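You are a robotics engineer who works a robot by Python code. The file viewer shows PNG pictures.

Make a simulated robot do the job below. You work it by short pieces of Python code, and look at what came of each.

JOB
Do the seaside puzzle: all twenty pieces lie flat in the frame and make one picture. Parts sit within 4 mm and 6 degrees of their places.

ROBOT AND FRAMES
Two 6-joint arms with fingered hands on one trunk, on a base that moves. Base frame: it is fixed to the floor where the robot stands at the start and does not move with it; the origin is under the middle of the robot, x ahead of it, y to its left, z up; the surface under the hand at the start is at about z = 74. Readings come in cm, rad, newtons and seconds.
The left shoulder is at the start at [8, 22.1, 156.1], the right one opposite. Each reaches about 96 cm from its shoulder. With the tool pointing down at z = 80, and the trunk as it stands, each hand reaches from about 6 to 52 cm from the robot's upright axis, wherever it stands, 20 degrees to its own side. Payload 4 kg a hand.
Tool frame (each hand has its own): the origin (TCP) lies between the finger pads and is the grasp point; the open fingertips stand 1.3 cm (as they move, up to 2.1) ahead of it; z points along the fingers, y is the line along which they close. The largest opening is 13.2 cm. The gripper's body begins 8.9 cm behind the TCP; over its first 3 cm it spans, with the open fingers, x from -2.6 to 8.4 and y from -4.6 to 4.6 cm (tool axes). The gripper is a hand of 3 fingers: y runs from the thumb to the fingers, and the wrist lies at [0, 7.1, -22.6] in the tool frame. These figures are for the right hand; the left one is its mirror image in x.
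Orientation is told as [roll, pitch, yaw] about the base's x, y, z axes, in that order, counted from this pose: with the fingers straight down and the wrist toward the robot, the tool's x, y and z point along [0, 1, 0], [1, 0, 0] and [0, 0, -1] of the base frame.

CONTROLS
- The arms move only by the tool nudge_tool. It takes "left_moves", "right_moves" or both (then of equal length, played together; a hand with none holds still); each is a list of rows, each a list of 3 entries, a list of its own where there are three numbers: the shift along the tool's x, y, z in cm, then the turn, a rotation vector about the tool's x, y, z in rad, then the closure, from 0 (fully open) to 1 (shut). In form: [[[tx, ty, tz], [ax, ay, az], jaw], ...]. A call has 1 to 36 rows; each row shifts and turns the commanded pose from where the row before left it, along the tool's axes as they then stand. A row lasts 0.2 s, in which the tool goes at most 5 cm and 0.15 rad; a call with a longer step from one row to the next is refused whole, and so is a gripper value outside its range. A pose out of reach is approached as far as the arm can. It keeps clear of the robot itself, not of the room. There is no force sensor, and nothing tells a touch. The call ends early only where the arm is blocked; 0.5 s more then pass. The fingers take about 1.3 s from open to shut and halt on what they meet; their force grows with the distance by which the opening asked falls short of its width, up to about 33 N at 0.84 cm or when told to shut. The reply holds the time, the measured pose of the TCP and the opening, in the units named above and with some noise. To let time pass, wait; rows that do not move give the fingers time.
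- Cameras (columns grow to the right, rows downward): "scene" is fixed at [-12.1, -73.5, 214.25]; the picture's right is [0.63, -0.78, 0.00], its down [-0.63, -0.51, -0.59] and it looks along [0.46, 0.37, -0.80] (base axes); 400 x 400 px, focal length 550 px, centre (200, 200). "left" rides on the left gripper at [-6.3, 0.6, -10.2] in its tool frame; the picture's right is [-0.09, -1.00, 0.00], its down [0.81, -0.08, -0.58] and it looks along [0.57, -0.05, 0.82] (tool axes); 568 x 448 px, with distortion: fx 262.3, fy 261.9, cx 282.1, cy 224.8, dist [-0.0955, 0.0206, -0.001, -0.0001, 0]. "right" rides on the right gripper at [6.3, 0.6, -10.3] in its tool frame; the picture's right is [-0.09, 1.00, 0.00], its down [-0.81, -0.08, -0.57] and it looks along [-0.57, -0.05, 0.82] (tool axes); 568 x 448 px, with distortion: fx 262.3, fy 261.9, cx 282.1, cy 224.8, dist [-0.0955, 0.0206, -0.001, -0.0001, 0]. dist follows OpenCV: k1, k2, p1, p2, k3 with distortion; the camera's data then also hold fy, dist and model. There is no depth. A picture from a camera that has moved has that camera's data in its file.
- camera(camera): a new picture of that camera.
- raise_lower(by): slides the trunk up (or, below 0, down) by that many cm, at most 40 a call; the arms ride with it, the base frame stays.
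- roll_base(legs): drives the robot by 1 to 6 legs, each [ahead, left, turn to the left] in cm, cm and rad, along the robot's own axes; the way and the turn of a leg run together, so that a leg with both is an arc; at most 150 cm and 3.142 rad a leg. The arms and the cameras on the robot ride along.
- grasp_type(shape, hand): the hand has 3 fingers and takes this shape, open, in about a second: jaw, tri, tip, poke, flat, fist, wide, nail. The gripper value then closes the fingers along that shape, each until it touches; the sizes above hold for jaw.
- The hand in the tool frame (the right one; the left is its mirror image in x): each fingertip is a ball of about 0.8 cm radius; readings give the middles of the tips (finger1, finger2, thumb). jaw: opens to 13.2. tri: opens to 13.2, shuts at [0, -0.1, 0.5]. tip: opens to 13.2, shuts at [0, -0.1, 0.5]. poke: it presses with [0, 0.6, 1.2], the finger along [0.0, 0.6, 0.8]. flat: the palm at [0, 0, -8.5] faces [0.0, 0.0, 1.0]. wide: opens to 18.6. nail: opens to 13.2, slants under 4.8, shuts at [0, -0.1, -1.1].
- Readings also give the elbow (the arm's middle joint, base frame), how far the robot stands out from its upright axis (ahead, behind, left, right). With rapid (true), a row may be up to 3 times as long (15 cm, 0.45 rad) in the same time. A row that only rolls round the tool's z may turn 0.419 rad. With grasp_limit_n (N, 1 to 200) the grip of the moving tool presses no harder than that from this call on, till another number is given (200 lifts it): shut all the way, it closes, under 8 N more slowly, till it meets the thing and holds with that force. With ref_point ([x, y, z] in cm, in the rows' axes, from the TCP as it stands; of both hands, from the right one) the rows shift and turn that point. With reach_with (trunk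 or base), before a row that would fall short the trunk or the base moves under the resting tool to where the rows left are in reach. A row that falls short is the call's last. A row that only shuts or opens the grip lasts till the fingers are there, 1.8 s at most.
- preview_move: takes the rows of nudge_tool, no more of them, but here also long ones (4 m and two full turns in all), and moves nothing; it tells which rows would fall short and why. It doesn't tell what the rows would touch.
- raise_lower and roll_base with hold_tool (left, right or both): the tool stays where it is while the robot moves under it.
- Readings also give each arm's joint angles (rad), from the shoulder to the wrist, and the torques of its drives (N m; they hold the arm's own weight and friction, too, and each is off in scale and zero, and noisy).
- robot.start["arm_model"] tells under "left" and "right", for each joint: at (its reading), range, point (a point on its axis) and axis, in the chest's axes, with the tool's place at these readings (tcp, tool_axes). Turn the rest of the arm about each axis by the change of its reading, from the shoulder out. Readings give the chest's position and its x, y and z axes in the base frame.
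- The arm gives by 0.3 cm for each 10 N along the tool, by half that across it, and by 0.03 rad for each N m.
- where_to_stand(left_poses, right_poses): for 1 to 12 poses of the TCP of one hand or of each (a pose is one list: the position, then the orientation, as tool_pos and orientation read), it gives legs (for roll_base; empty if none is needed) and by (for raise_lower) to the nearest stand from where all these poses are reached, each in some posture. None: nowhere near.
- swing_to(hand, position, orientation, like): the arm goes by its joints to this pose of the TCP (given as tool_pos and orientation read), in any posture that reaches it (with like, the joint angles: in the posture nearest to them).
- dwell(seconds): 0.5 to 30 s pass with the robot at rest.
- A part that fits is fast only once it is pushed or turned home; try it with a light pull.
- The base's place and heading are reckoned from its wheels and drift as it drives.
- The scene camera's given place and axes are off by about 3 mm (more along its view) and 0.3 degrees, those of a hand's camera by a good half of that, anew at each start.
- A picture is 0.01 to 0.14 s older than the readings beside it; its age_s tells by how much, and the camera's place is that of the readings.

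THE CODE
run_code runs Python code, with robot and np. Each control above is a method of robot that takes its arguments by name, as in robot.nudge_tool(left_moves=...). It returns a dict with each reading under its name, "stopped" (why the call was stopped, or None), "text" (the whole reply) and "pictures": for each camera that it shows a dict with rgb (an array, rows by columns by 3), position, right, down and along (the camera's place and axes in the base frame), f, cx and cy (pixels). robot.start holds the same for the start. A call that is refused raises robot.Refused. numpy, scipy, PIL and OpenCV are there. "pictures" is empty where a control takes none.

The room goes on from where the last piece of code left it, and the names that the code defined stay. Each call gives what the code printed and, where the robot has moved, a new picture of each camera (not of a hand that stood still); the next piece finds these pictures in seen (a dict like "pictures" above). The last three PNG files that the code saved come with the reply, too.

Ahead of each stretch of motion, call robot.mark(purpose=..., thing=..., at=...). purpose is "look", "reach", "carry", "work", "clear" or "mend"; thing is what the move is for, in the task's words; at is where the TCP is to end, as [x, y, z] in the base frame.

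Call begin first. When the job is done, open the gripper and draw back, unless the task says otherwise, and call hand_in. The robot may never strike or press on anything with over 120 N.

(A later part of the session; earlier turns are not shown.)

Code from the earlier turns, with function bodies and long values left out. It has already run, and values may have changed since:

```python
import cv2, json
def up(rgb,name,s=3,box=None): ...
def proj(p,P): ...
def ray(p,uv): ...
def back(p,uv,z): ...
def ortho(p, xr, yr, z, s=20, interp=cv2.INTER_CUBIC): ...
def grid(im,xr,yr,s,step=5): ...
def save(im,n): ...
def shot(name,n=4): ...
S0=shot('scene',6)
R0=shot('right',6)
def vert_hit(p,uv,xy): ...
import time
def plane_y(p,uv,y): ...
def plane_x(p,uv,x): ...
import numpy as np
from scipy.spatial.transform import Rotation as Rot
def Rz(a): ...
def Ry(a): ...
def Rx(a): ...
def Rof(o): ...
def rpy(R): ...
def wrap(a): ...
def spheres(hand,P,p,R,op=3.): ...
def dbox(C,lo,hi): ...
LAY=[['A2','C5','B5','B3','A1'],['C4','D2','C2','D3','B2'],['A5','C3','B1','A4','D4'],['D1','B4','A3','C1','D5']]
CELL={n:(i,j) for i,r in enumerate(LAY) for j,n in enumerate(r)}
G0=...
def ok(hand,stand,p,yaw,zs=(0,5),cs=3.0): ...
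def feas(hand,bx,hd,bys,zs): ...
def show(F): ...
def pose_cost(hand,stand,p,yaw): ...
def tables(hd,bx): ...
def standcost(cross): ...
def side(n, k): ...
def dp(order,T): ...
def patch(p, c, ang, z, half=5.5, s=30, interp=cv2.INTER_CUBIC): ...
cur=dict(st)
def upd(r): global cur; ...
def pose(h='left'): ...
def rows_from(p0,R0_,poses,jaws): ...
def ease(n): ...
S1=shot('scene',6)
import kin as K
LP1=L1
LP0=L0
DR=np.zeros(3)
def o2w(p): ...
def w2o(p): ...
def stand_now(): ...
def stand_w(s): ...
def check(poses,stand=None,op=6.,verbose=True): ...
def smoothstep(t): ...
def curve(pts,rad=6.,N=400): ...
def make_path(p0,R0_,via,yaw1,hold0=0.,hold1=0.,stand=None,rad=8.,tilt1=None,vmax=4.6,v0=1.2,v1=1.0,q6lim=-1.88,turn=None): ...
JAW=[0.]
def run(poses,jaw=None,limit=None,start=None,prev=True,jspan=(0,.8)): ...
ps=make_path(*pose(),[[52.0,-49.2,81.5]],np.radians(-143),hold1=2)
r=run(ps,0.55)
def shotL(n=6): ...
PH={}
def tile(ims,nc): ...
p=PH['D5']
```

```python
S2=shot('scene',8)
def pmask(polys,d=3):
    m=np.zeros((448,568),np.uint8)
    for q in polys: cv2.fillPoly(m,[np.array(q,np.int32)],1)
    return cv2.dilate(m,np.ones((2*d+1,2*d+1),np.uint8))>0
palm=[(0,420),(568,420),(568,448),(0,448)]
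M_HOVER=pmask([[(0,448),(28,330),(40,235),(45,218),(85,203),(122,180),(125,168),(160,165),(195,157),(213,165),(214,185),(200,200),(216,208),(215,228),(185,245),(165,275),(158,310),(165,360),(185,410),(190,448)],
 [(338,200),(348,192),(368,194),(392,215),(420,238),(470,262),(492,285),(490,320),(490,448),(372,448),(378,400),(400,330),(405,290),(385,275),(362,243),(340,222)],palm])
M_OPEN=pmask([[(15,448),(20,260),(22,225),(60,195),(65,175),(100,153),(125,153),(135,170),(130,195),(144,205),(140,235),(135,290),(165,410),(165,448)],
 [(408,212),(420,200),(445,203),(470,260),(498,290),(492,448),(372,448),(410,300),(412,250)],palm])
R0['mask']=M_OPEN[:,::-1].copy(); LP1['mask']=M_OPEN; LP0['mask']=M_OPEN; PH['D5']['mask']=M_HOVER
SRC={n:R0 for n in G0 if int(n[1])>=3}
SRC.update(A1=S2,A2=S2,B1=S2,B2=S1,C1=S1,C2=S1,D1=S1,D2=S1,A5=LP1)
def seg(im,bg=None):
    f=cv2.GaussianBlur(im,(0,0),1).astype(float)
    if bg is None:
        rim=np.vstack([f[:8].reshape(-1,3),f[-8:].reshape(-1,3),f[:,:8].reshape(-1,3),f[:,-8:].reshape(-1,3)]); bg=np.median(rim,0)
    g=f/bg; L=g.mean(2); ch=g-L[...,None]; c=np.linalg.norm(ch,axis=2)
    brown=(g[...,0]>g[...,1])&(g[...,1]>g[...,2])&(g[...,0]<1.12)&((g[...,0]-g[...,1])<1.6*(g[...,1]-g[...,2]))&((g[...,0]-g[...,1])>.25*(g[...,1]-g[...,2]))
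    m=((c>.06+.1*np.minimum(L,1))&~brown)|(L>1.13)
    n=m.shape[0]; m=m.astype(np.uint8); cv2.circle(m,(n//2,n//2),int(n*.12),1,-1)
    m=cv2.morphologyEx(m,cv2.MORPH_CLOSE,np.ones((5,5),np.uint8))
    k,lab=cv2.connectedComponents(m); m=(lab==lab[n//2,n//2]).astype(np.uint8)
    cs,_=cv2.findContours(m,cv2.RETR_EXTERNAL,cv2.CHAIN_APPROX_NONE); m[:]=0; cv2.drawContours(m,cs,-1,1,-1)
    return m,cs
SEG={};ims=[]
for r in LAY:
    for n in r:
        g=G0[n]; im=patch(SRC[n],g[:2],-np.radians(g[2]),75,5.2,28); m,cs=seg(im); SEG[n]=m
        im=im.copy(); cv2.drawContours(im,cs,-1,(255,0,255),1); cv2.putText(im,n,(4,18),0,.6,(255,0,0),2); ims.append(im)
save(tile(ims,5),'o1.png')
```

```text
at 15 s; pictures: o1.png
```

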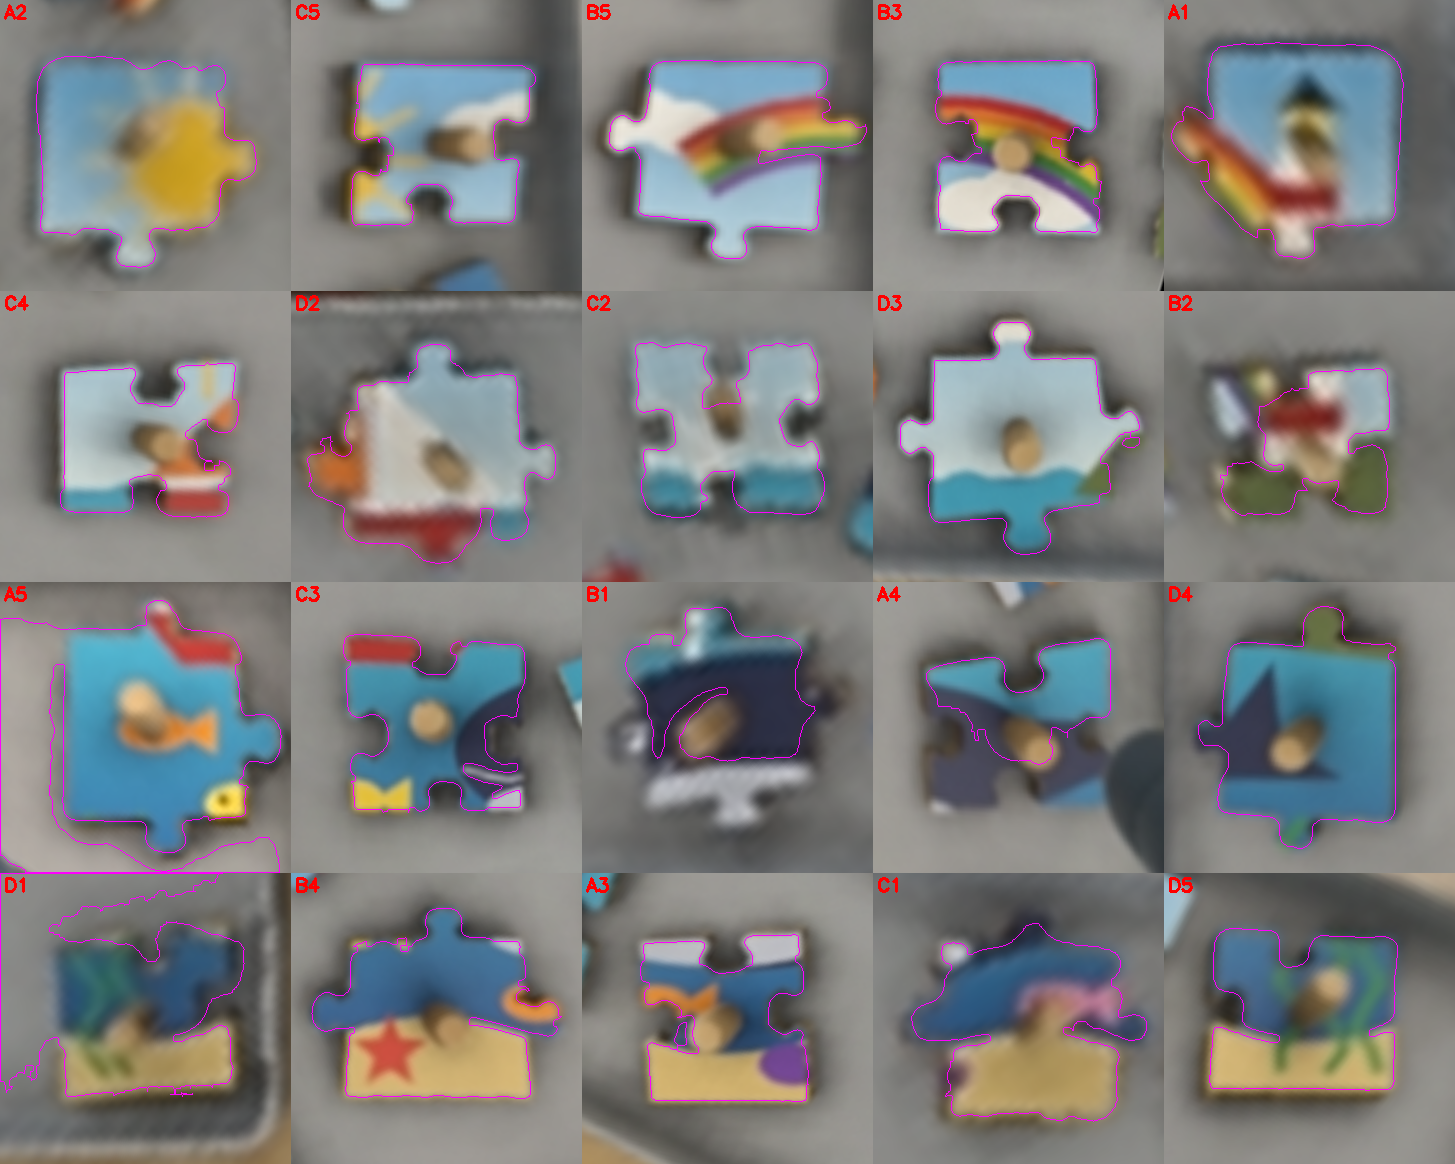

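```python
vis = r'''
TH={};MU={};SG={}
def addp(k,v,s):
    TH[k]=np.array(v,float).reshape(-1); MU[k]=TH[k].copy(); SG[k]=np.broadcast_to(np.array(s,float),TH[k].shape).copy()
def node(i,j): return np.array([12-6.*i,16-6.4*j])+TH['N%d%d'%(i,j)]
def cellc(n): i,j=CELL[n]; return np.array([9-6.*i,12.8-6.4*j])
def edgekeys(n):
    i,j=CELL[n]
    return [('H%d%d'%(i,j) if i>0 else None,(i,j),(i,j+1),1),('V%d%d'%(i,j+1) if j<4 else None,(i,j+1),(i+1,j+1),1),
            ('H%d%d'%(i+1,j) if i<3 else None,(i+1,j+1),(i+1,j),-1),('V%d%d'%(i,j) if j>0 else None,(i+1,j),(i,j),-1)]
def shapekeys(n):
    ks=['shape','g']
    for k,a,b,s in edgekeys(n):
        ks.append('N%d%d'%a)
        if k: ks.append(k)
    return ks
def outline(n,inset=None):
    """polygon (clockwise from above) in piece coordinates (origin: nominal cell centre); also indices of corners and tips"""
    i,j=CELL[n]; tab=1 if (i+j)%2==0 else -1; V=[];ci=[];ti=[]
    for k,a,b,s in edgekeys(n):
        A,B=node(*a),node(*b); ci.append(len(V)); V.append(A)
        if not k: ti.append(None); continue
        e=(B-A)/np.linalg.norm(B-A); o=np.array([-e[1],e[0]])*tab
        E=TH[k]; sh=TH['shape']; c=(A+B)/2+e*s*E[0]
        w=sh[:4]*(1+E[1]+E[2])+E[4:8]; d=np.r_[0,sh[4:7]*(1+E[1]-E[2])+E[8:11]]
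        ti.append(len(V)+3)
        for m in range(4): V.append(c+e*(-w[m]+s*E[3]*d[m])+o*d[m])
        for m in range(3,-1,-1): V.append(c+e*(w[m]+s*E[3]*d[m])+o*d[m])
    V=np.array(V)-cellc(n); g=TH['g'][0]/2 if inset is None else inset
    E=np.roll(V,-1,0)-V; E/=np.linalg.norm(E,axis=1)[:,None]; Nn=np.stack([-E[:,1],E[:,0]],1); Np=np.roll(Nn,1,0)
    V=V-g*(Nn+Np)/(1+(Nn*Np).sum(1))[:,None]
    return V,ci,ti
def samples(V,step=.1,keep=.09):
    idx=[];t=[]
    for k in range(len(V)):
        L=np.linalg.norm(V[(k+1)%len(V)]-V[k]); m=max(1,int((L-2*keep)/step)+1)
        tt=.5+(np.arange(m)-(m-1)/2)*step/L; idx+=[k]*m; t+=list(tt)
    return np.array(idx),np.array(t)
def ptsof(V,idx,t):
    A=V[idx];B=V[(idx+1)%len(V)]; e=B-A; e/=np.linalg.norm(e,axis=1)[:,None]
    return A+(B-A)*t[:,None],e
def R2(a): c,s=np.cos(a),np.sin(a); return np.array([[c,-s],[s,c]])
def lift(P2,pose,z): return np.c_[P2@R2(pose[2]).T+pose[:2],np.full(len(P2),z)]
def camfix(p,d,mount=None):
    """camera with a mount correction (camera axes) and a correction d (shift, turn about the TCP or camera, base axes)"""
    M=np.stack([p['right'],p['down'],p['along']],1); o=np.asarray(p['position'],float)
    if mount is not None:
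        o=o+M@mount[:3]; M=M@Rot.from_rotvec(mount[3:]).as_matrix()
    if d is not None:
        c=p.get('tcp',p['position']); Q=Rot.from_rotvec(d[3:]).as_matrix(); o=c+Q@(o-c)+d[:3]; M=Q@M
    q={k:p[k] for k in ('f','cx','cy','fy','dist','rgb','mask') if k in p}
    q.update(position=o,right=M[:,0],down=M[:,1],along=M[:,2]); return q
def knobmask(cam,c3,axis=np.array([0,0,1.]),d=2):
    a=np.linspace(0,2*np.pi,16,endpoint=False); u=np.cross(axis,[0,1,0.]);u/=np.linalg.norm(u);v=np.cross(axis,u)
    ring=np.cos(a)[:,None]*u+np.sin(a)[:,None]*v
    P=np.vstack([c3+ring*r+axis*h for r,h in ((.62,0),(.78,1.5),(.62,1.95))])
    m=np.zeros(cam['rgb'].shape[:2],np.uint8); uv=proj(cam,P)
    if np.abs(uv).max()<3000: cv2.fillConvexPoly(m,cv2.convexHull(np.round(uv).astype(np.int32)),1)
    return cv2.dilate(m,np.ones((2*d+1,2*d+1),np.uint8))>0
def find_edges(cam,P3,E3,win,mask=None,minq=6.,prior=1.):
    """for 3D points and tangents: picture points, outward normals, offsets to the edge found, and weights"""
    uv=proj(cam,P3); tg=proj(cam,P3+.02*E3)-uv; ln=np.linalg.norm(tg,axis=1)+1e-9; tg/=ln[:,None]; nm=np.stack([tg[:,1],-tg[:,0]],1)
    ss=np.arange(-win-1,win+1.01,.25); Q=uv[:,None]+nm[:,None]*ss[None,:,None]
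    im=cam['rgb'].astype(np.float32); H,W=im.shape[:2]
    pr=sum(cv2.remap(im,(Q[...,0]+k*tg[:,:1]).astype(np.float32),(Q[...,1]+k*tg[:,1:]).astype(np.float32),cv2.INTER_CUBIC) for k in (-.5,0,.5))/3
    G=np.linalg.norm(pr[:,4:]-pr[:,:-4],axis=2); s2=ss[2:-2]
    pk=(G[:,1:-1]>=G[:,:-2])&(G[:,1:-1]>G[:,2:]); sc=G[:,1:-1]*pk*np.exp(-.5*(s2[1:-1]/(win*prior))**2)
    b=sc.argmax(1)+1; r=np.arange(len(b)); g0,g1,g2=G[r,b-1],G[r,b],G[r,b+1]
    off=s2[b]+.25*np.clip(.5*(g0-g2)/(g0-2*g1+g2-1e-9),-.5,.5)
    w=np.clip(g1/30,0,1)*(sc.max(1)>0)*(g1>minq)
    ins=(uv[:,0]>4)&(uv[:,0]<W-5)&(uv[:,1]>4)&(uv[:,1]<H-5); w*=ins
    if mask is not None:
        ui=np.clip(np.round(uv).astype(int),0,[W-1,H-1]); w*=~mask[ui[:,1],ui[:,0]]
    w*=np.sqrt(np.minimum(1,ln/.02*.1/1.3))
    return uv+nm*off[:,None],nm,off,w
def solve(terms,free,iters=3,cov=False):
    """terms: (keys, residual function, robust scale or None). Gauss-Newton on TH[free] with priors."""
    free=[k for k in free]; ofs={};n=0
    for k in free: ofs[k]=n; n+=len(TH[k])
    for it in range(iters):
        H=np.zeros((n,n));g=np.zeros(n)
        for k in free:
            s=slice(ofs[k],ofs[k]+len(TH[k])); H[s,s]+=np.diag(1/SG[k]**2); g[s]+=(TH[k]-MU[k])/SG[k]**2
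        for keys,f,rb in terms:
            ks=[k for k in dict.fromkeys(keys) if k in ofs]
            if not ks: continue
            r=f(); cols=[];J=[]
            for k in ks:
                for m in range(len(TH[k])):
                    if SG[k][m]<2e-5: continue
                    o=TH[k][m]; TH[k][m]=o+1e-4; J.append((f()-r)/1e-4); TH[k][m]=o; cols.append(ofs[k]+m)
            if not cols: continue
            J=np.array(J).T; w=np.ones(len(r)) if rb is None else 1/(1+(r/rb)**2)
            H[np.ix_(cols,cols)]+=J.T@(J*w[:,None]); g[cols]+=J.T@(r*w)
        d=-np.linalg.solve(H,g)
        for k in free: TH[k]+=d[ofs[k]:ofs[k]+len(TH[k])]
    if cov:
        sd=np.sqrt(np.diag(np.linalg.inv(H))); return {k:sd[ofs[k]:ofs[k]+len(TH[k])] for k in free}
'''
open('vis.py','w').write(vis); exec(vis)
for i in range(5):
    for j in range(6): addp('N%d%d'%(i,j),[0,0],[1e-5 if i in(0,4) else .4,1e-5 if j in (0,5) else .4])
ES=[.5,.1,.03,.03]+[.015]*7
for i in range(1,4):
    for j in range(5): addp('H%d%d'%(i,j),np.zeros(11),ES)
for i in range(4):
    for j in range(1,5): addp('V%d%d'%(i,j),np.zeros(11),ES)
addp('shape',[.68,.55,.78,.43,.25,.75,1.22],.1); addp('g',[.12],.05); addp('z',[75.],.3)
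LM={'A2':[(40,58),(225,62),(217,226),(42,232),None,(254,160),(136,266),None],
'C5':[(359,65),(533,67),(515,222),(353,224),None,(494,139),(429,188),(388,155)],
'B5':[(650,62),(824,63),(818,229),(639,216),None,(860,131),(729,257),(611,134)],
'B3':[(940,63),(1096,62),(1099,232),(937,230),None,(1068,146),(1015,197),(975,138)],
'A1':[(1212,50),(1398,50),(1394,223),(1215,222),None,None,(1295,257),(1176,135)],
'C4':[(63,370),(237,364),(227,514),(62,511),(156,404),(193,447),(146,481),None],
'D2':[(352,378),(517,376),(524,537),(347,532),(434,346),(554,461),(437,562),(308,468)],
'C2':[(637,345),(817,345),(821,513),(645,514),(728,380),(782,424),(718,480),(673,430)],
'D3':[(932,359),(1096,359),(1110,498),(932,521),(1012,322),(1141,423),(1027,552),(900,436)],
'B2':[(1207,368),(1387,368),(1386,513),(1222,514),(1292,400),None,(1316,480),(1252,440)],
'A5':[(66,630),(237,636),(244,820),(62,816),(160,601),(280,739),(166,851),None],
'C3':[(347,636),(523,644),(523,809),(353,809),(436,673),(487,734),(444,782),(388,734)],
'B1':[(632,638),(808,635),(812,785),(648,803),(710,608),(845,695),(737,824),(612,738)],
'A4':[(926,664),(1110,639),(1105,806),(931,812),(1024,691),(1078,730),(1016,776),(964,738)],
'D4':[(1231,642),(1395,646),(1394,820),(1218,810),(1324,607),None,(1295,847),(1199,733)],
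'D1':[(55,950),(232,935),(233,1082),(66,1096),(150,972),(195,1000),None,None],
'B4':[(352,941),(522,940),(530,1097),(345,1095),(444,909),(560,1015),None,(313,1013)],
'A3':[(642,942),(801,935),(807,1101),(650,1100),(727,971),(769,1012),None,(680,1028)],
'C1':[(945,945),(1120,952),(1114,1118),(953,1114),(1035,918),(1146,1027),None,(913,1022)],
'D5':[(1215,931),(1397,940),(1393,1089),(1211,1088),(1294,965),None,None,(1243,1010)]}
terms=[]
for n,l in LM.items():
    i,j=CELL[n]; g=G0[n]; a=-np.radians(g[2]); addp('P'+n,[g[0],g[1],a],[2,2,.5])
    W=np.array([R2(a)@np.array([5.2-(q[1]-291*i+.5)/28,5.2-(q[0]-291*j+.5)/28])+g[:2] for q in l if q])
    sg_=.07 if int(n[1])>=3 else .16
    def f(n=n,W=W,sg_=sg_):
        V,ci,ti=outline(n); P=np.array([V[k] for k in ci]+[(V[k]+V[k+1])/2 for k in ti if k is not None])
        return ((lift(P,TH['P'+n],0)[:,:2]-W)/sg_).ravel()
    terms.append((shapekeys(n)+['P'+n],f,3.))
t0=time.time(); solve(terms,[k for k in TH if k not in('g','z','shape')],4); print(time.time()-t0)
print({n:round(float(np.sqrt((t[1]()**2).mean())),1) for n,t in zip(LM,terms)})
def drawpiece(cam,n,pose_,z,half=5.2,s=28):
    im=patch(cam,pose_[:2],pose_[2],z,half,s).copy(); V=outline(n)[0]
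    q=np.stack([(half-V[:,1])*s-.5,(half-V[:,0])*s-.5],1)
    cv2.polylines(im,[np.round(q*16).astype(np.int32)],True,(255,0,255),1,cv2.LINE_AA,4); cv2.drawMarker(im,(int(half*s),int(half*s)),(255,0,255),cv2.MARKER_CROSS,8,1)
    cv2.putText(im,n,(4,18),0,.6,(255,0,0),2); return im
save(tile([drawpiece(SRC[n],n,TH['P'+n],75) for r in LAY for n in r],5),'o1.png')
```

```text
1.76035737991333
{'A2': 0.5, 'C5': 0.9, 'B5': 0.8, 'B3': 0.7, 'A1': 0.4, 'C4': 1.1, 'D2': 0.9, 'C2': 0.5, 'D3': 1.3, 'B2': 0.6, 'A5': 0.5, 'C3': 1.0, 'B1': 0.8, 'A4': 0.8, 'D4': 1.1, 'D1': 0.9, 'B4': 0.8, 'A3': 1.0, 'C1': 0.7, 'D5': 1.2}
at 15 s; pictures: o1.png
```

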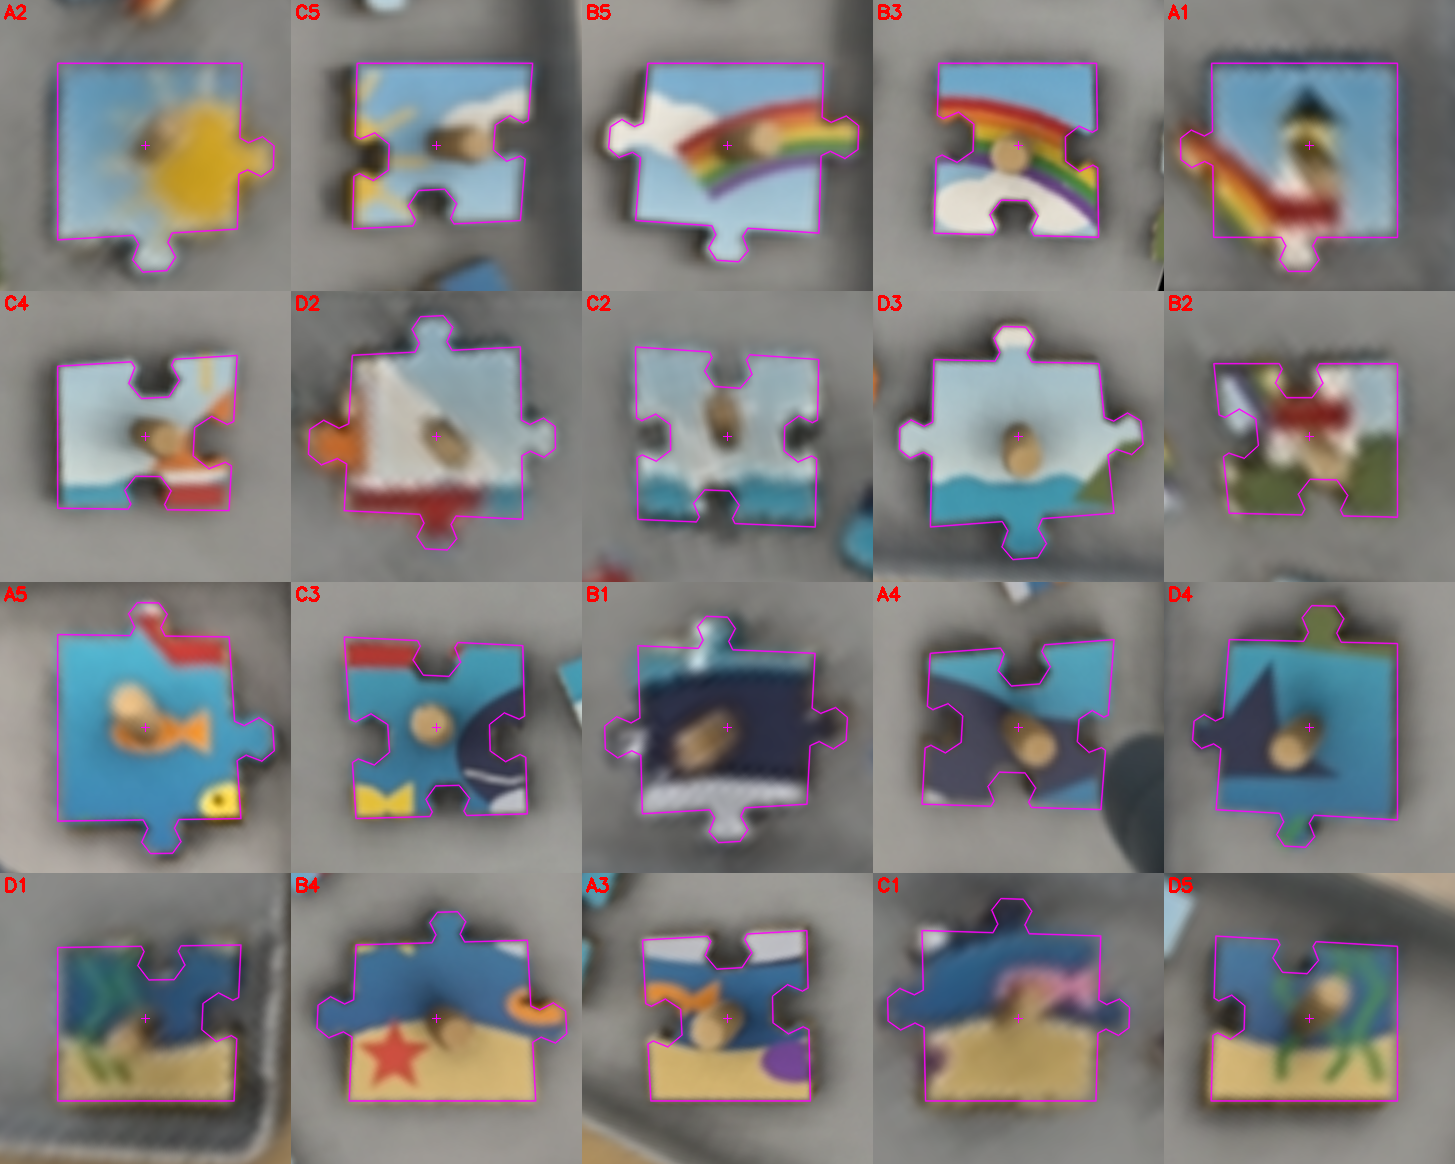

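```python
vis2 = r'''
PICS={}; OBS=[]
def addpic(name,p,kind,sig,ckey=None):
    p['kind']=kind; p['ckey']=ckey or 'C'+name; PICS[name]=p
    if p['ckey'] not in TH: addp(p['ckey'],np.zeros(6),sig)
def camof(name):
    p=PICS[name]; return camfix(p,TH[p['ckey']],TH['mount'] if p['kind']=='L' else None)
def camkeys(name):
    p=PICS[name]; return [p['ckey'],'bias'+p['kind']]+(['mount'] if p['kind']=='L' else [])
def place3(P2,o):
    """piece points to 3D for observation o. pose keys: 3 numbers (flat, at height o['z']) or 6 (x,y,yaw,z,tilt x,tilt y)"""
    q=TH[o['pose']]
    if len(q)==3: return lift(P2,q,TH[o['z']][0])
    M=Rot.from_rotvec([q[4],q[5],0]).as_matrix()@Rz(q[2]); return np.c_[P2,np.zeros(len(P2))]@M.T+np.array([q[0],q[1],q[3]])
def measure(o,win,extra=None):
    cam=camof(o['pic']); V=outline(o['n'])[0]; idx,t=samples(V); P,e=ptsof(V,idx,t)
    P3=place3(P,o); E3=place3(P+e,o)-P3
    c=place3(np.array([[0,0],[1,0],[0,1.]]),o); ax=np.cross(c[1]-c[0],c[2]-c[0])
    m=knobmask(cam,c[0],ax,d=1 if PICS[o['pic']]['kind']!='L' else 2)
    if 'mask' in cam: m=m|cam['mask']
    if o.get('mask') is not None: m=m|o['mask']
    tgt,nm,off,w=find_edges(cam,P3,E3,win,m)
    k=w>0; o.update(idx=idx[k],t=t[k],tgt=tgt[k],nm=nm[k],w=w[k],off=off[k]); return o
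SIGPX={'L':.5,'R':.6,'S':1.0}
def term(o):
    kind=PICS[o['pic']]['kind']
    def f():
        P,e=ptsof(outline(o['n'])[0],o['idx'],o['t']); uv=proj(camof(o['pic']),place3(P,o))
        return (((uv-o['tgt'])*o['nm']).sum(1)+TH['bias'+kind][0])*o['w']/SIGPX[kind]*o.get('gain',1)
    return (shapekeys(o['n'])+camkeys(o['pic'])+[o['pose']]+([o['z']] if 'z' in o else []),f,.9*o.get('gain',1))
def refine(obs,free,wins,iters=2,extra=(),cov=False):
    for w in wins:
        for o in obs: measure(o,min(w,1.5) if PICS[o['pic']]['kind']=='S' else w)
        r=solve([term(o) for o in obs if len(o['w'])>3]+list(extra),free,iters,cov)
    return r
def report(obs):
    s=''
    for o in obs:
        if len(o['w'])<4: s+='%s/%s none; '%(o['pic'],o['n']); continue
        r=term(o)[1]()/o['w']*SIGPX[PICS[o['pic']]['kind']]/o.get('gain',1)
        s+='%s/%s n%d m%.2f mad%.2f; '%(o['pic'],o['n'],len(r),np.median(r),np.median(np.abs(r)))
    print(s)
def overlay(pic,obs,box=None,s=4,pts=False,polys=()):
    cam=camof(pic); im=cam['rgb']; box=box or (0,0,im.shape[1],im.shape[0])
    im=cv2.resize(np.ascontiguousarray(im[box[1]:box[3],box[0]:box[2]]),None,fx=s,fy=s,interpolation=cv2.INTER_CUBIC)
    tr=lambda uv:np.round(((uv-box[:2]+.5)*s-.5)*16).astype(np.int32)
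    L=list(polys)
    for o in obs:
        if o['pic']!=pic: continue
        V=outline(o['n'])[0]; idx,t=samples(V,.1,0); L.append((place3(ptsof(V,idx,t)[0],o),(255,0,255)))
        if pts and 'tgt' in o:
            for q in tr(o['tgt']): cv2.circle(im,tuple(int(v) for v in q),16,(0,255,0),-1,cv2.LINE_AA,4)
    for P3,col in L:
        uv=proj(cam,P3)
        if np.abs(uv).max()<5000: cv2.polylines(im,[tr(uv)],True,col,1,cv2.LINE_AA,4)
    return im
'''
open('vis2.py','w').write(vis2); exec(vis2)
addp('mount',np.zeros(6),[.15]*3+[.003]*3)
for k in 'LRS': addp('bias'+k,[0],.15)
SL=[.05,.05,.05,.002,.002,.002]
addpic('R0',R0,'R',[.4,.4,.2,.004,.004,.01]); addpic('LP1',LP1,'L',[.08,.08,.08,.003,.003,.003]); addpic('hD5',PH['D5'],'L',SL)
for nm_,p in (('S0',S0),('S1',S1),('S2',S2)): addpic(nm_,p,'S',[.6,.6,.6,.006,.006,.01],'CS')
def ob(pic,n): return dict(pic=pic,n=n,pose='P'+n,z='z')
OBS=[ob('R0',n) for n in G0 if int(n[1])>=3]+[ob('R0','C2'),ob('R0','D2')]
OBS+=[ob('LP1',n) for n in ('A5','B5','C5','D5','C4','B4','A4','B3','B2','A1','A2')]
OBS+=[ob('hD5',n) for n in ('D5','C4','D4','C5','B4')]
OBS+=[ob('S1',n) for n in ('B2','C1','C2','D1','D2','D3','D4','D5','C3','B3','C4','B4','A3')]+[ob('S2',n) for n in ('A1','A2','B1','A5','B2')]
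for n in G0: MU['P'+n]=TH['P'+n].copy(); SG['P'+n][:]=[.5,.5,.1]
t0=time.time()
posek=[k for k in TH if k[0] in 'PC']
refine(OBS,posek,[4,3],2); print(time.time()-t0)
sd=refine(OBS,list(TH),[2.5,2,1.5],2,cov=True); print(time.time()-t0)
report(OBS)
for k in ('shape','g','z','mount','biasL','biasR','biasS','CR0','CLP1','ChD5','CS','PD5'): print(k,TH[k].round(4),sd[k].round(3))
save(overlay('hD5',OBS,(200,0,568,290),4),'o1.png'); save(overlay('R0',OBS,(90,0,460,270),4),'o2.png')
```

```text
1.7422478199005127
11.478363752365112
R0/A3 n275 m-0.01 mad0.14; R0/A4 n288 m-0.04 mad0.18; R0/A5 n274 m-0.01 mad0.18; R0/B3 n276 m-0.01 mad0.11; R0/B4 n276 m-0.02 mad0.16; R0/B5 n284 m-0.02 mad0.12; R0/C3 n297 m0.02 mad0.15; R0/C4 n261 m0.05 mad0.16; R0/C5 n251 m-0.09 mad0.12; R0/D3 n286 m0.01 mad0.15; R0/D4 n279 m0.12 mad0.19; R0/D5 n256 m-0.09 mad0.18; R0/C2 n86 m-0.08 mad0.34; R0/D2 n64 m0.07 mad0.35; LP1/A5 n290 m-0.06 mad0.14; LP1/B5 n174 m-0.01 mad0.09; LP1/C5 n266 m0.02 mad0.06; LP1/D5 n155 m-0.01 mad0.23; LP1/C4 n203 m0.04 mad0.11; LP1/B4 n125 m0.17 mad0.23; LP1/A4 n137 m0.01 mad0.12; LP1/B3 n207 m-0.00 mad0.12; LP1/B2 n180 m0.05 mad0.13; LP1/A1 n188 m-0.07 mad0.12; LP1/A2 n102 m0.06 mad0.15; hD5/D5 n162 m0.02 mad0.21; hD5/C4 n105 m0.10 mad0.88; hD5/D4 n48 m0.25 mad0.64; hD5/C5 n46 m-0.54 mad0.85; hD5/B4 n58 m-0.02 mad0.23; S1/B2 n249 m0.01 mad0.17; S1/C1 n281 m-0.01 mad0.23; S1/C2 n275 m-0.02 mad0.27; S1/D1 n258 m0.02 mad0.15; S1/D2 n286 m0.40 mad0.65; S1/D3 n287 m-0.30 mad0.48; S1/D4 n282 m-0.21 mad0.41; S1/D5 n257 m-0.07 mad0.22; S1/C3 n285 m-0.13 mad0.44; S1/B3 n262 m0.11 mad0.23; S1/C4 n253 m-0.17 mad0.25; S1/B4 n277 m0.06 mad0.28; S1/A3 n276 m-0.03 mad0.22; S2/A1 n273 m0.05 mad0.20; S2/A2 n275 m0.07 mad0.14; S2/B1 n278 m0.08 mad0.26; S2/A5 n290 m-0.07 mad0.22; S2/B2 n249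 m0.01 mad0.17; 
shape [0.7151 0.5398 0.7712 0.4525 0.3031 0.8241 1.2453] [0.026 0.016 0.017 0.017 0.027 0.021 0.023]
g [0.1387] [0.014]
z [74.4743] [0.114]
mount [-0.1917 -0.2765  0.2666 -0.001   0.0013  0.0065] [0.072 0.072 0.106 0.002 0.002 0.002]
biasL [0.0485] [0.05]
biasR [0.0954] [0.046]
biasS [0.0208] [0.036]
CR0 [-0.1131  0.298   0.3461  0.0009 -0.0057  0.0035] [0.09  0.083 0.112 0.002 0.001 0.002]
CLP1 [ 0.0309 -0.0267  0.1527 -0.0032 -0.0012  0.0066] [0.069 0.069 0.055 0.002 0.002 0.002]
ChD5 [ 0.0098  0.0207 -0.0868  0.002  -0.0028 -0.005 ] [0.047 0.047 0.044 0.002 0.002 0.002]
CS [-1.7321e+00 -1.5797e+00  2.9023e+00  2.8000e-03  5.1000e-03 -5.0000e-03] [0.318 0.366 0.346 0.002 0.002 0.002]
PD5 [ 52.1523 -49.7255  -1.2053] [0.072 0.065 0.003]
at 15 s; pictures: o1.png, o2.png
```

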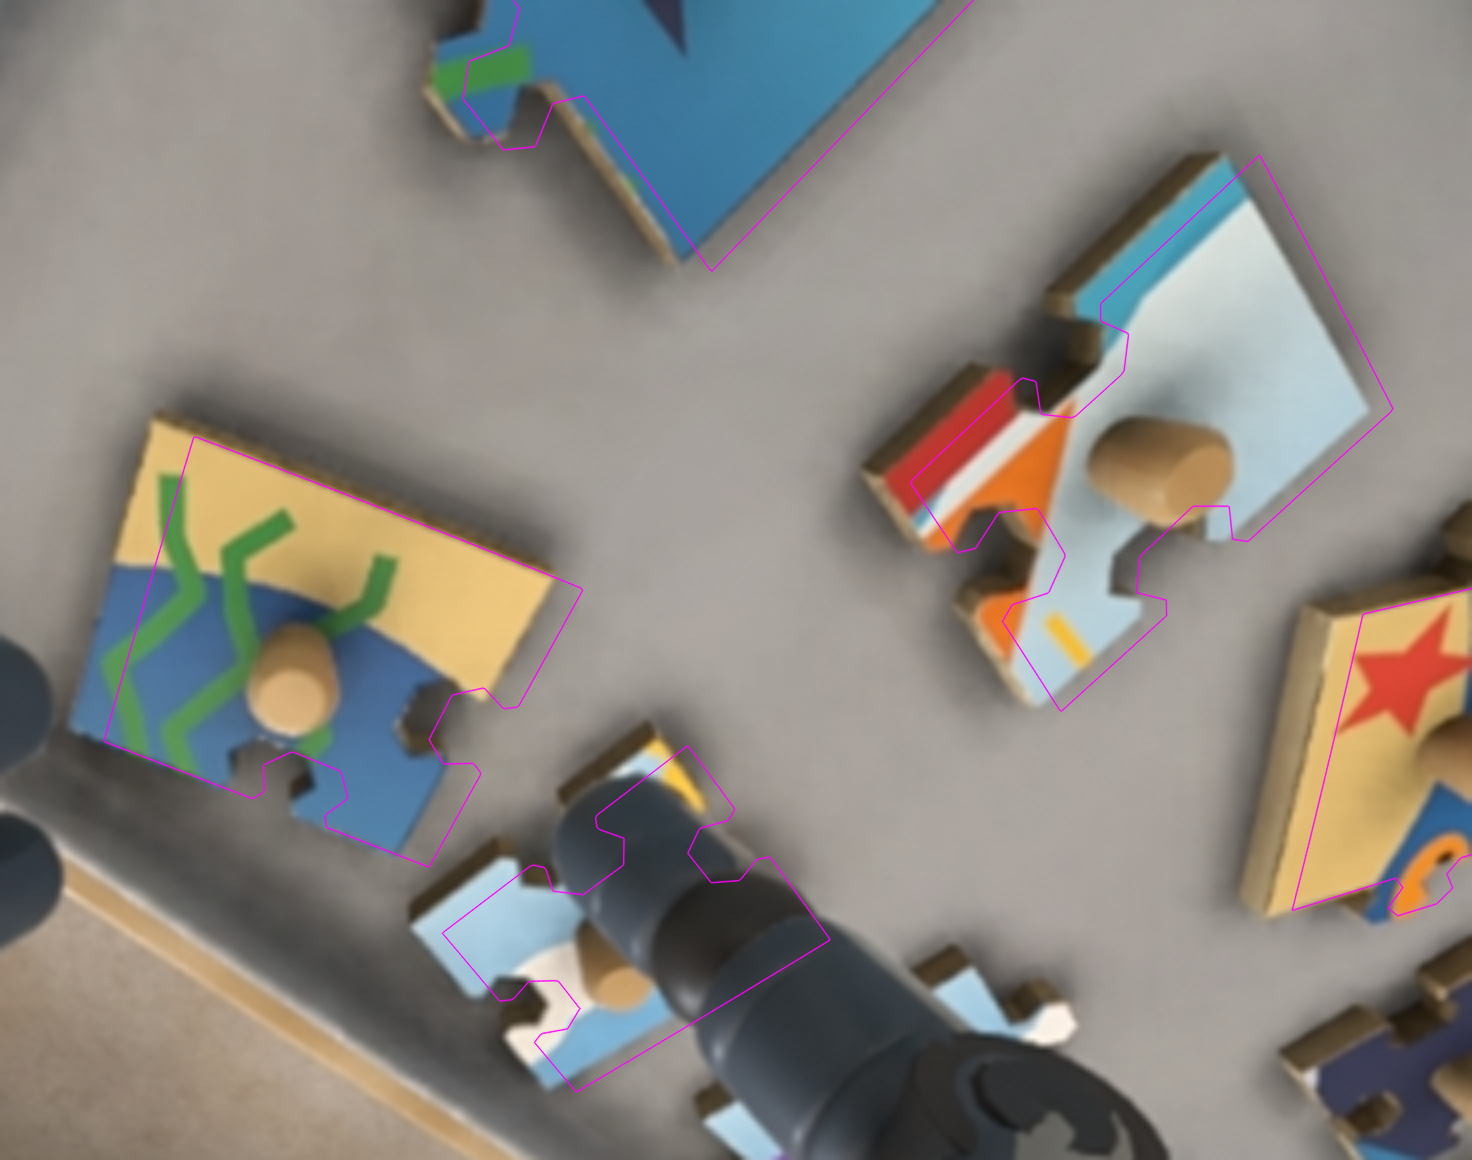

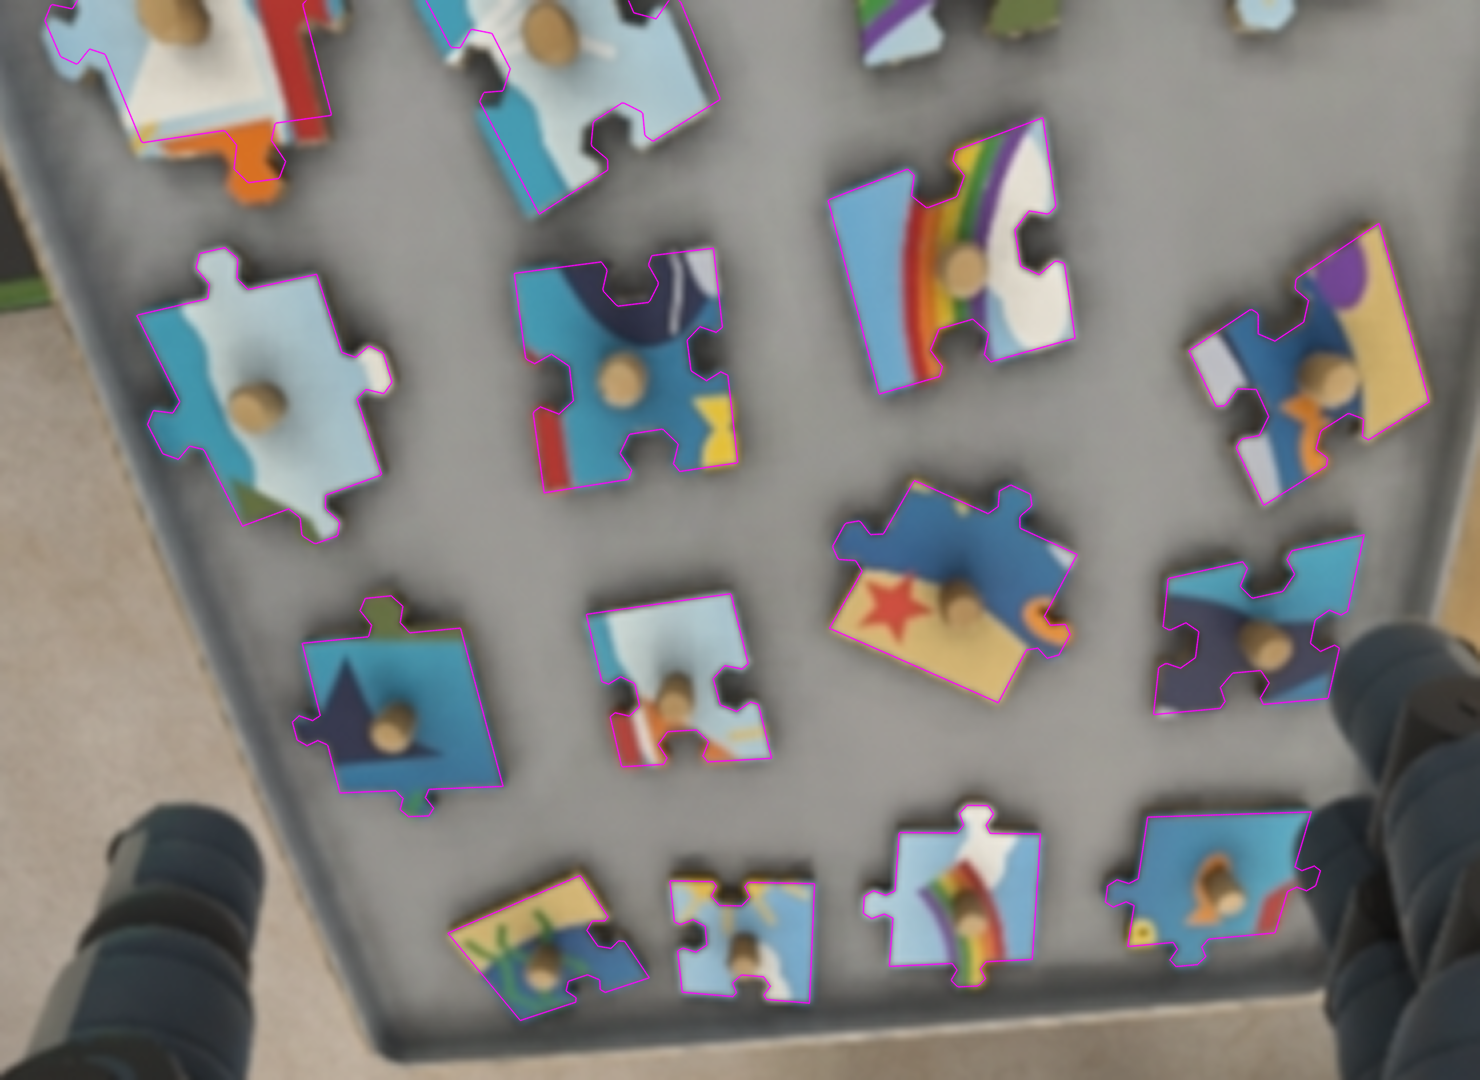

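```python
vis3 = r'''
def coarse(o,rng=.9,arng=.12,step=.07,blur=.8):
    """search the piece's pose in its plane by edge strength; sets the edge targets of o there. returns shift, turn, score"""
    cam=camof(o['pic']); V=outline(o['n'])[0]; idx,t=samples(V,.14); P,e=ptsof(V,idx,t)
    s=1/step; half=5.4+rng; n=int(2*half*s); g=(np.arange(n)-(n-1)/2)/s; A,B=np.meshgrid(g,g,indexing='ij')
    uv=proj(cam,place3(np.c_[A.ravel(),B.ravel()],o)).reshape(n,n,2).astype(np.float32)
    im=cv2.remap(cv2.GaussianBlur(cam['rgb'].astype(np.float32),(0,0),blur),uv[...,0],uv[...,1],cv2.INTER_LINEAR,borderMode=cv2.BORDER_REPLICATE)
    m=np.zeros(cam['rgb'].shape[:2],np.float32)
    if 'mask' in cam: m[cam['mask']]=1
    if o.get('mask') is not None: m[o['mask']]=1
    ok=cv2.remap(m,uv[...,0],uv[...,1],cv2.INTER_LINEAR,borderValue=1)<.1
    ga,gb=np.gradient(im,axis=(0,1)); Jaa=(ga*ga).sum(2)*ok;Jbb=(gb*gb).sum(2)*ok;Jab=(ga*gb).sum(2)*ok
    k=int(rng*s); da,db=np.meshgrid(np.arange(-k,k+1),np.arange(-k,k+1),indexing='ij'); best=(-1,)
    for a in np.arange(-arng,arng+1e-6,.02):
        Q=P@R2(a).T; N=np.c_[-e[:,1],e[:,0]]@R2(a).T; I=np.round(Q*s+(n-1)/2).astype(int)
        ia=I[:,0,None,None]+da; ib=I[:,1,None,None]+db
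        v=np.sqrt(np.maximum(0,Jaa[ia,ib]*N[:,0,None,None]**2+Jbb[ia,ib]*N[:,1,None,None]**2+2*Jab[ia,ib]*(N[:,0]*N[:,1])[:,None,None]))
        sc=(v**.8).mean(0); u=np.unravel_index(sc.argmax(),sc.shape)
        if sc[u]>best[0]: best=(sc[u],da[u]/s,db[u]/s,a)
    sc,a_,b_,an=best; Q=P@R2(an).T+[a_,b_]; P3=place3(Q,o); E3=place3(Q+e@R2(an).T,o)-P3
    tgt,nm,off,w=find_edges(cam,P3,E3,1.5,m>0); kk=w>0
    o.update(idx=idx[kk],t=t[kk],tgt=tgt[kk],nm=nm[kk],w=w[kk],off=off[kk])
    return np.round([a_,b_,an,sc],2)
def fit_coarse(obs,free,**kw):
    out=[coarse(o,**kw) for o in obs]
    solve([term(o)[:2]+(None,) for o in obs if len(o['w'])>3],free,3); return out
'''
open('vis3.py','w').write(vis3); exec(vis3)
for k in ('mount','CR0','CLP1','ChD5','CS','z'): TH[k][:]=MU[k]
for n in G0: TH['P'+n][:]=MU['P'+n]
OBS=[o for o in OBS if not (o['pic']=='R0' and o['n'] in('C2','D2'))]
for o in OBS: print(o['pic'],o['n'],coarse(o),end='; ')
solve([term(o)[:2]+(4,) for o in OBS if len(o['w'])>3],posek+['mount','z'],4)
sd=refine(OBS,list(TH),[2.5,2,1.5],2,cov=True)
print();report(OBS)
for k in ('shape','g','z','mount','biasL','biasR','biasS','CR0','CLP1','ChD5','CS','PD5'): print(k,TH[k].round(4),sd[k].round(3))
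save(overlay('hD5',OBS,(200,0,568,290),4),'o1.png')
```

```text
R0 A3 [ 0.    0.    0.   10.05]; R0 A4 [0.   0.07 0.02 6.47]; R0 A5 [-0.07  0.14  0.    6.4 ]; R0 B3 [ 0.07  0.14  0.   12.39]; R0 B4 [-0.07 -0.07  0.    8.05]; R0 B5 [ 0.   0.   0.  10.2]; R0 C3 [-0.07 -0.07  0.    7.97]; R0 C4 [ 0.07 -0.07  0.   10.88]; R0 C5 [ 0.    0.    0.   10.14]; R0 D3 [ 0.14  0.07  0.   12.37]; R0 D4 [0.   0.14 0.   5.85]; R0 D5 [0.07 0.07 0.   7.01]; LP1 A5 [ 0.   -0.07  0.    7.55]; LP1 B5 [-0.07 -0.14  0.    8.54]; LP1 C5 [-0.14 -0.21  0.   16.26]; LP1 D5 [ 0.07 -0.14 -0.02  7.11]; LP1 C4 [-0.07 -0.07  0.   11.08]; LP1 B4 [-0.07 -0.07  0.02  4.18]; LP1 A4 [-0.07  0.    0.02  2.82]; LP1 B3 [0.07 0.07 0.   8.11]; LP1 B2 [0.49 0.63 0.02 5.91]; LP1 A1 [0.35 0.7  0.   6.25]; LP1 A2 [-0.84  0.35 -0.02  3.39]; hD5 D5 [ 0.28 -0.56  0.   15.6 ]; hD5 C4 [-0.35 -0.35  0.   19.05]; hD5 D4 [-0.21  0.7   0.    4.69]; hD5 C5 [-0.35 -0.56 -0.02 11.62]; hD5 B4 [-0.42  0.   -0.02  7.17]; S1 B2 [-0.21 -0.07  0.06  4.22]; S1 C1 [0.07 0.14 0.04 3.25]; S1 C2 [ 0.21 -0.07  0.02  4.69]; S1 D1 [ 0.   -0.07 -0.02  4.44]; S1 D2 [-0.07 -0.14  0.02  4.83]; S1 D3 [0.84 0.7  0.02 5.41]; S1 D4 [ 0.63 -0.63  0.    3.3 ]; S1 D5 [-0.35  0.84  0.    3.89]; S1 C3 [-0.7  -0.84 -0.02  3.27]; S1 B3 [-0.84 -0.56  0.02  4.58]; S1 C4 [ 0.84  0.63 -0.02  5.09]; S1 B4 [ 0.84 -0.21  0.06  3.81]; S1 A3 [-0.84 -0.49  0.08  3.49]; S2 A1 [-0.14  0.    0.    4.62]; S2 A2 [-0.07 -0.07 -0.02  4.21]; S2 B1 [-0.14  0.    0.    3.98]; S2 A5 [ 0.77  0.84 -0.02  3.44]; S2 B2 [-0.21 -0.07  0.06  4.23]; 
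R0/A3 n272 m-0.02 mad0.14; R0/A4 n287 m-0.04 mad0.20; R0/A5 n273 m-0.05 mad0.20; R0/B3 n275 m-0.01 mad0.12; R0/B4 n279 m-0.05 mad0.14; R0/B5 n281 m-0.01 mad0.11; R0/C3 n299 m0.04 mad0.15; R0/C4 n263 m0.04 mad0.17; R0/C5 n261 m-0.04 mad0.11; R0/D3 n292 m-0.02 mad0.13; R0/D4 n281 m0.14 mad0.22; R0/D5 n255 m-0.07 mad0.13; LP1/A5 n290 m-0.08 mad0.14; LP1/B5 n172 m-0.03 mad0.09; LP1/C5 n272 m0.03 mad0.07; LP1/D5 n156 m0.03 mad0.29; LP1/C4 n206 m0.01 mad0.10; LP1/B4 n127 m0.12 mad0.23; LP1/A4 n137 m0.02 mad0.12; LP1/B3 n208 m0.01 mad0.11; LP1/B2 n181 m0.07 mad0.13; LP1/A1 n187 m-0.04 mad0.11; LP1/A2 n100 m-0.02 mad0.11; hD5/D5 n248 m0.02 mad0.13; hD5/C4 n255 m0.00 mad0.09; hD5/D4 n91 m0.01 mad0.12; hD5/C5 n142 m-0.05 mad0.08; hD5/B4 n137 m0.01 mad0.10; S1/B2 n250 m0.03 mad0.15; S1/C1 n283 m-0.03 mad0.23; S1/C2 n276 m0.01 mad0.20; S1/D1 n255 m0.02 mad0.16; S1/D2 n295 m0.09 mad0.25; S1/D3 n294 m-0.11 mad0.29; S1/D4 n283 m-0.02 mad0.31; S1/D5 n257 m0.03 mad0.18; S1/C3 n284 m-0.03 mad0.28; S1/B3 n261 m0.06 mad0.15; S1/C4 n255 m-0.12 mad0.21; S1/B4 n279 m0.00 mad0.19; S1/A3 n271 m0.01 mad0.22; S2/A1 n272 m-0.00 mad0.12; S2/A2 n274 m0.02 mad0.07; S2/B1 n282 m0.11 mad0.30; S2/A5 n290 m-0.10 mad0.24; S2/B2 n250 m0.04 mad0.15; 
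shape [0.7207 0.5216 0.7861 0.4478 0.3062 0.8276 1.2548] [0.023 0.014 0.017 0.014 0.019 0.019 0.023]
g [0.1551] [0.01]
z [74.377] [0.112]
mount [ 0.1434 -0.3411  0.2301  0.0019  0.0022  0.0024] [0.07  0.071 0.105 0.002 0.002 0.002]
biasL [0.1078] [0.042]
biasR [0.1595] [0.035]
biasS [0.0416] [0.034]
CR0 [-0.2138  0.3686  0.2626  0.0005 -0.0049 -0.0037] [0.089 0.079 0.111 0.001 0.001 0.002]
CLP1 [-0.0352 -0.1009  0.2987 -0.0005 -0.0017 -0.002 ] [0.069 0.069 0.053 0.002 0.002 0.002]
ChD5 [ 0.083   0.0445 -0.1328  0.0003 -0.0005 -0.0002] [0.046 0.047 0.044 0.002 0.002 0.002]
CS [-2.5655e+00 -1.0260e+00  2.4495e+00  2.3000e-03  2.0000e-03 -1.0500e-02] [0.32  0.366 0.362 0.002 0.002 0.002]
PD5 [ 51.7954 -49.6265  -1.1984] [0.071 0.064 0.003]
at 15 s; pictures: o1.png
```

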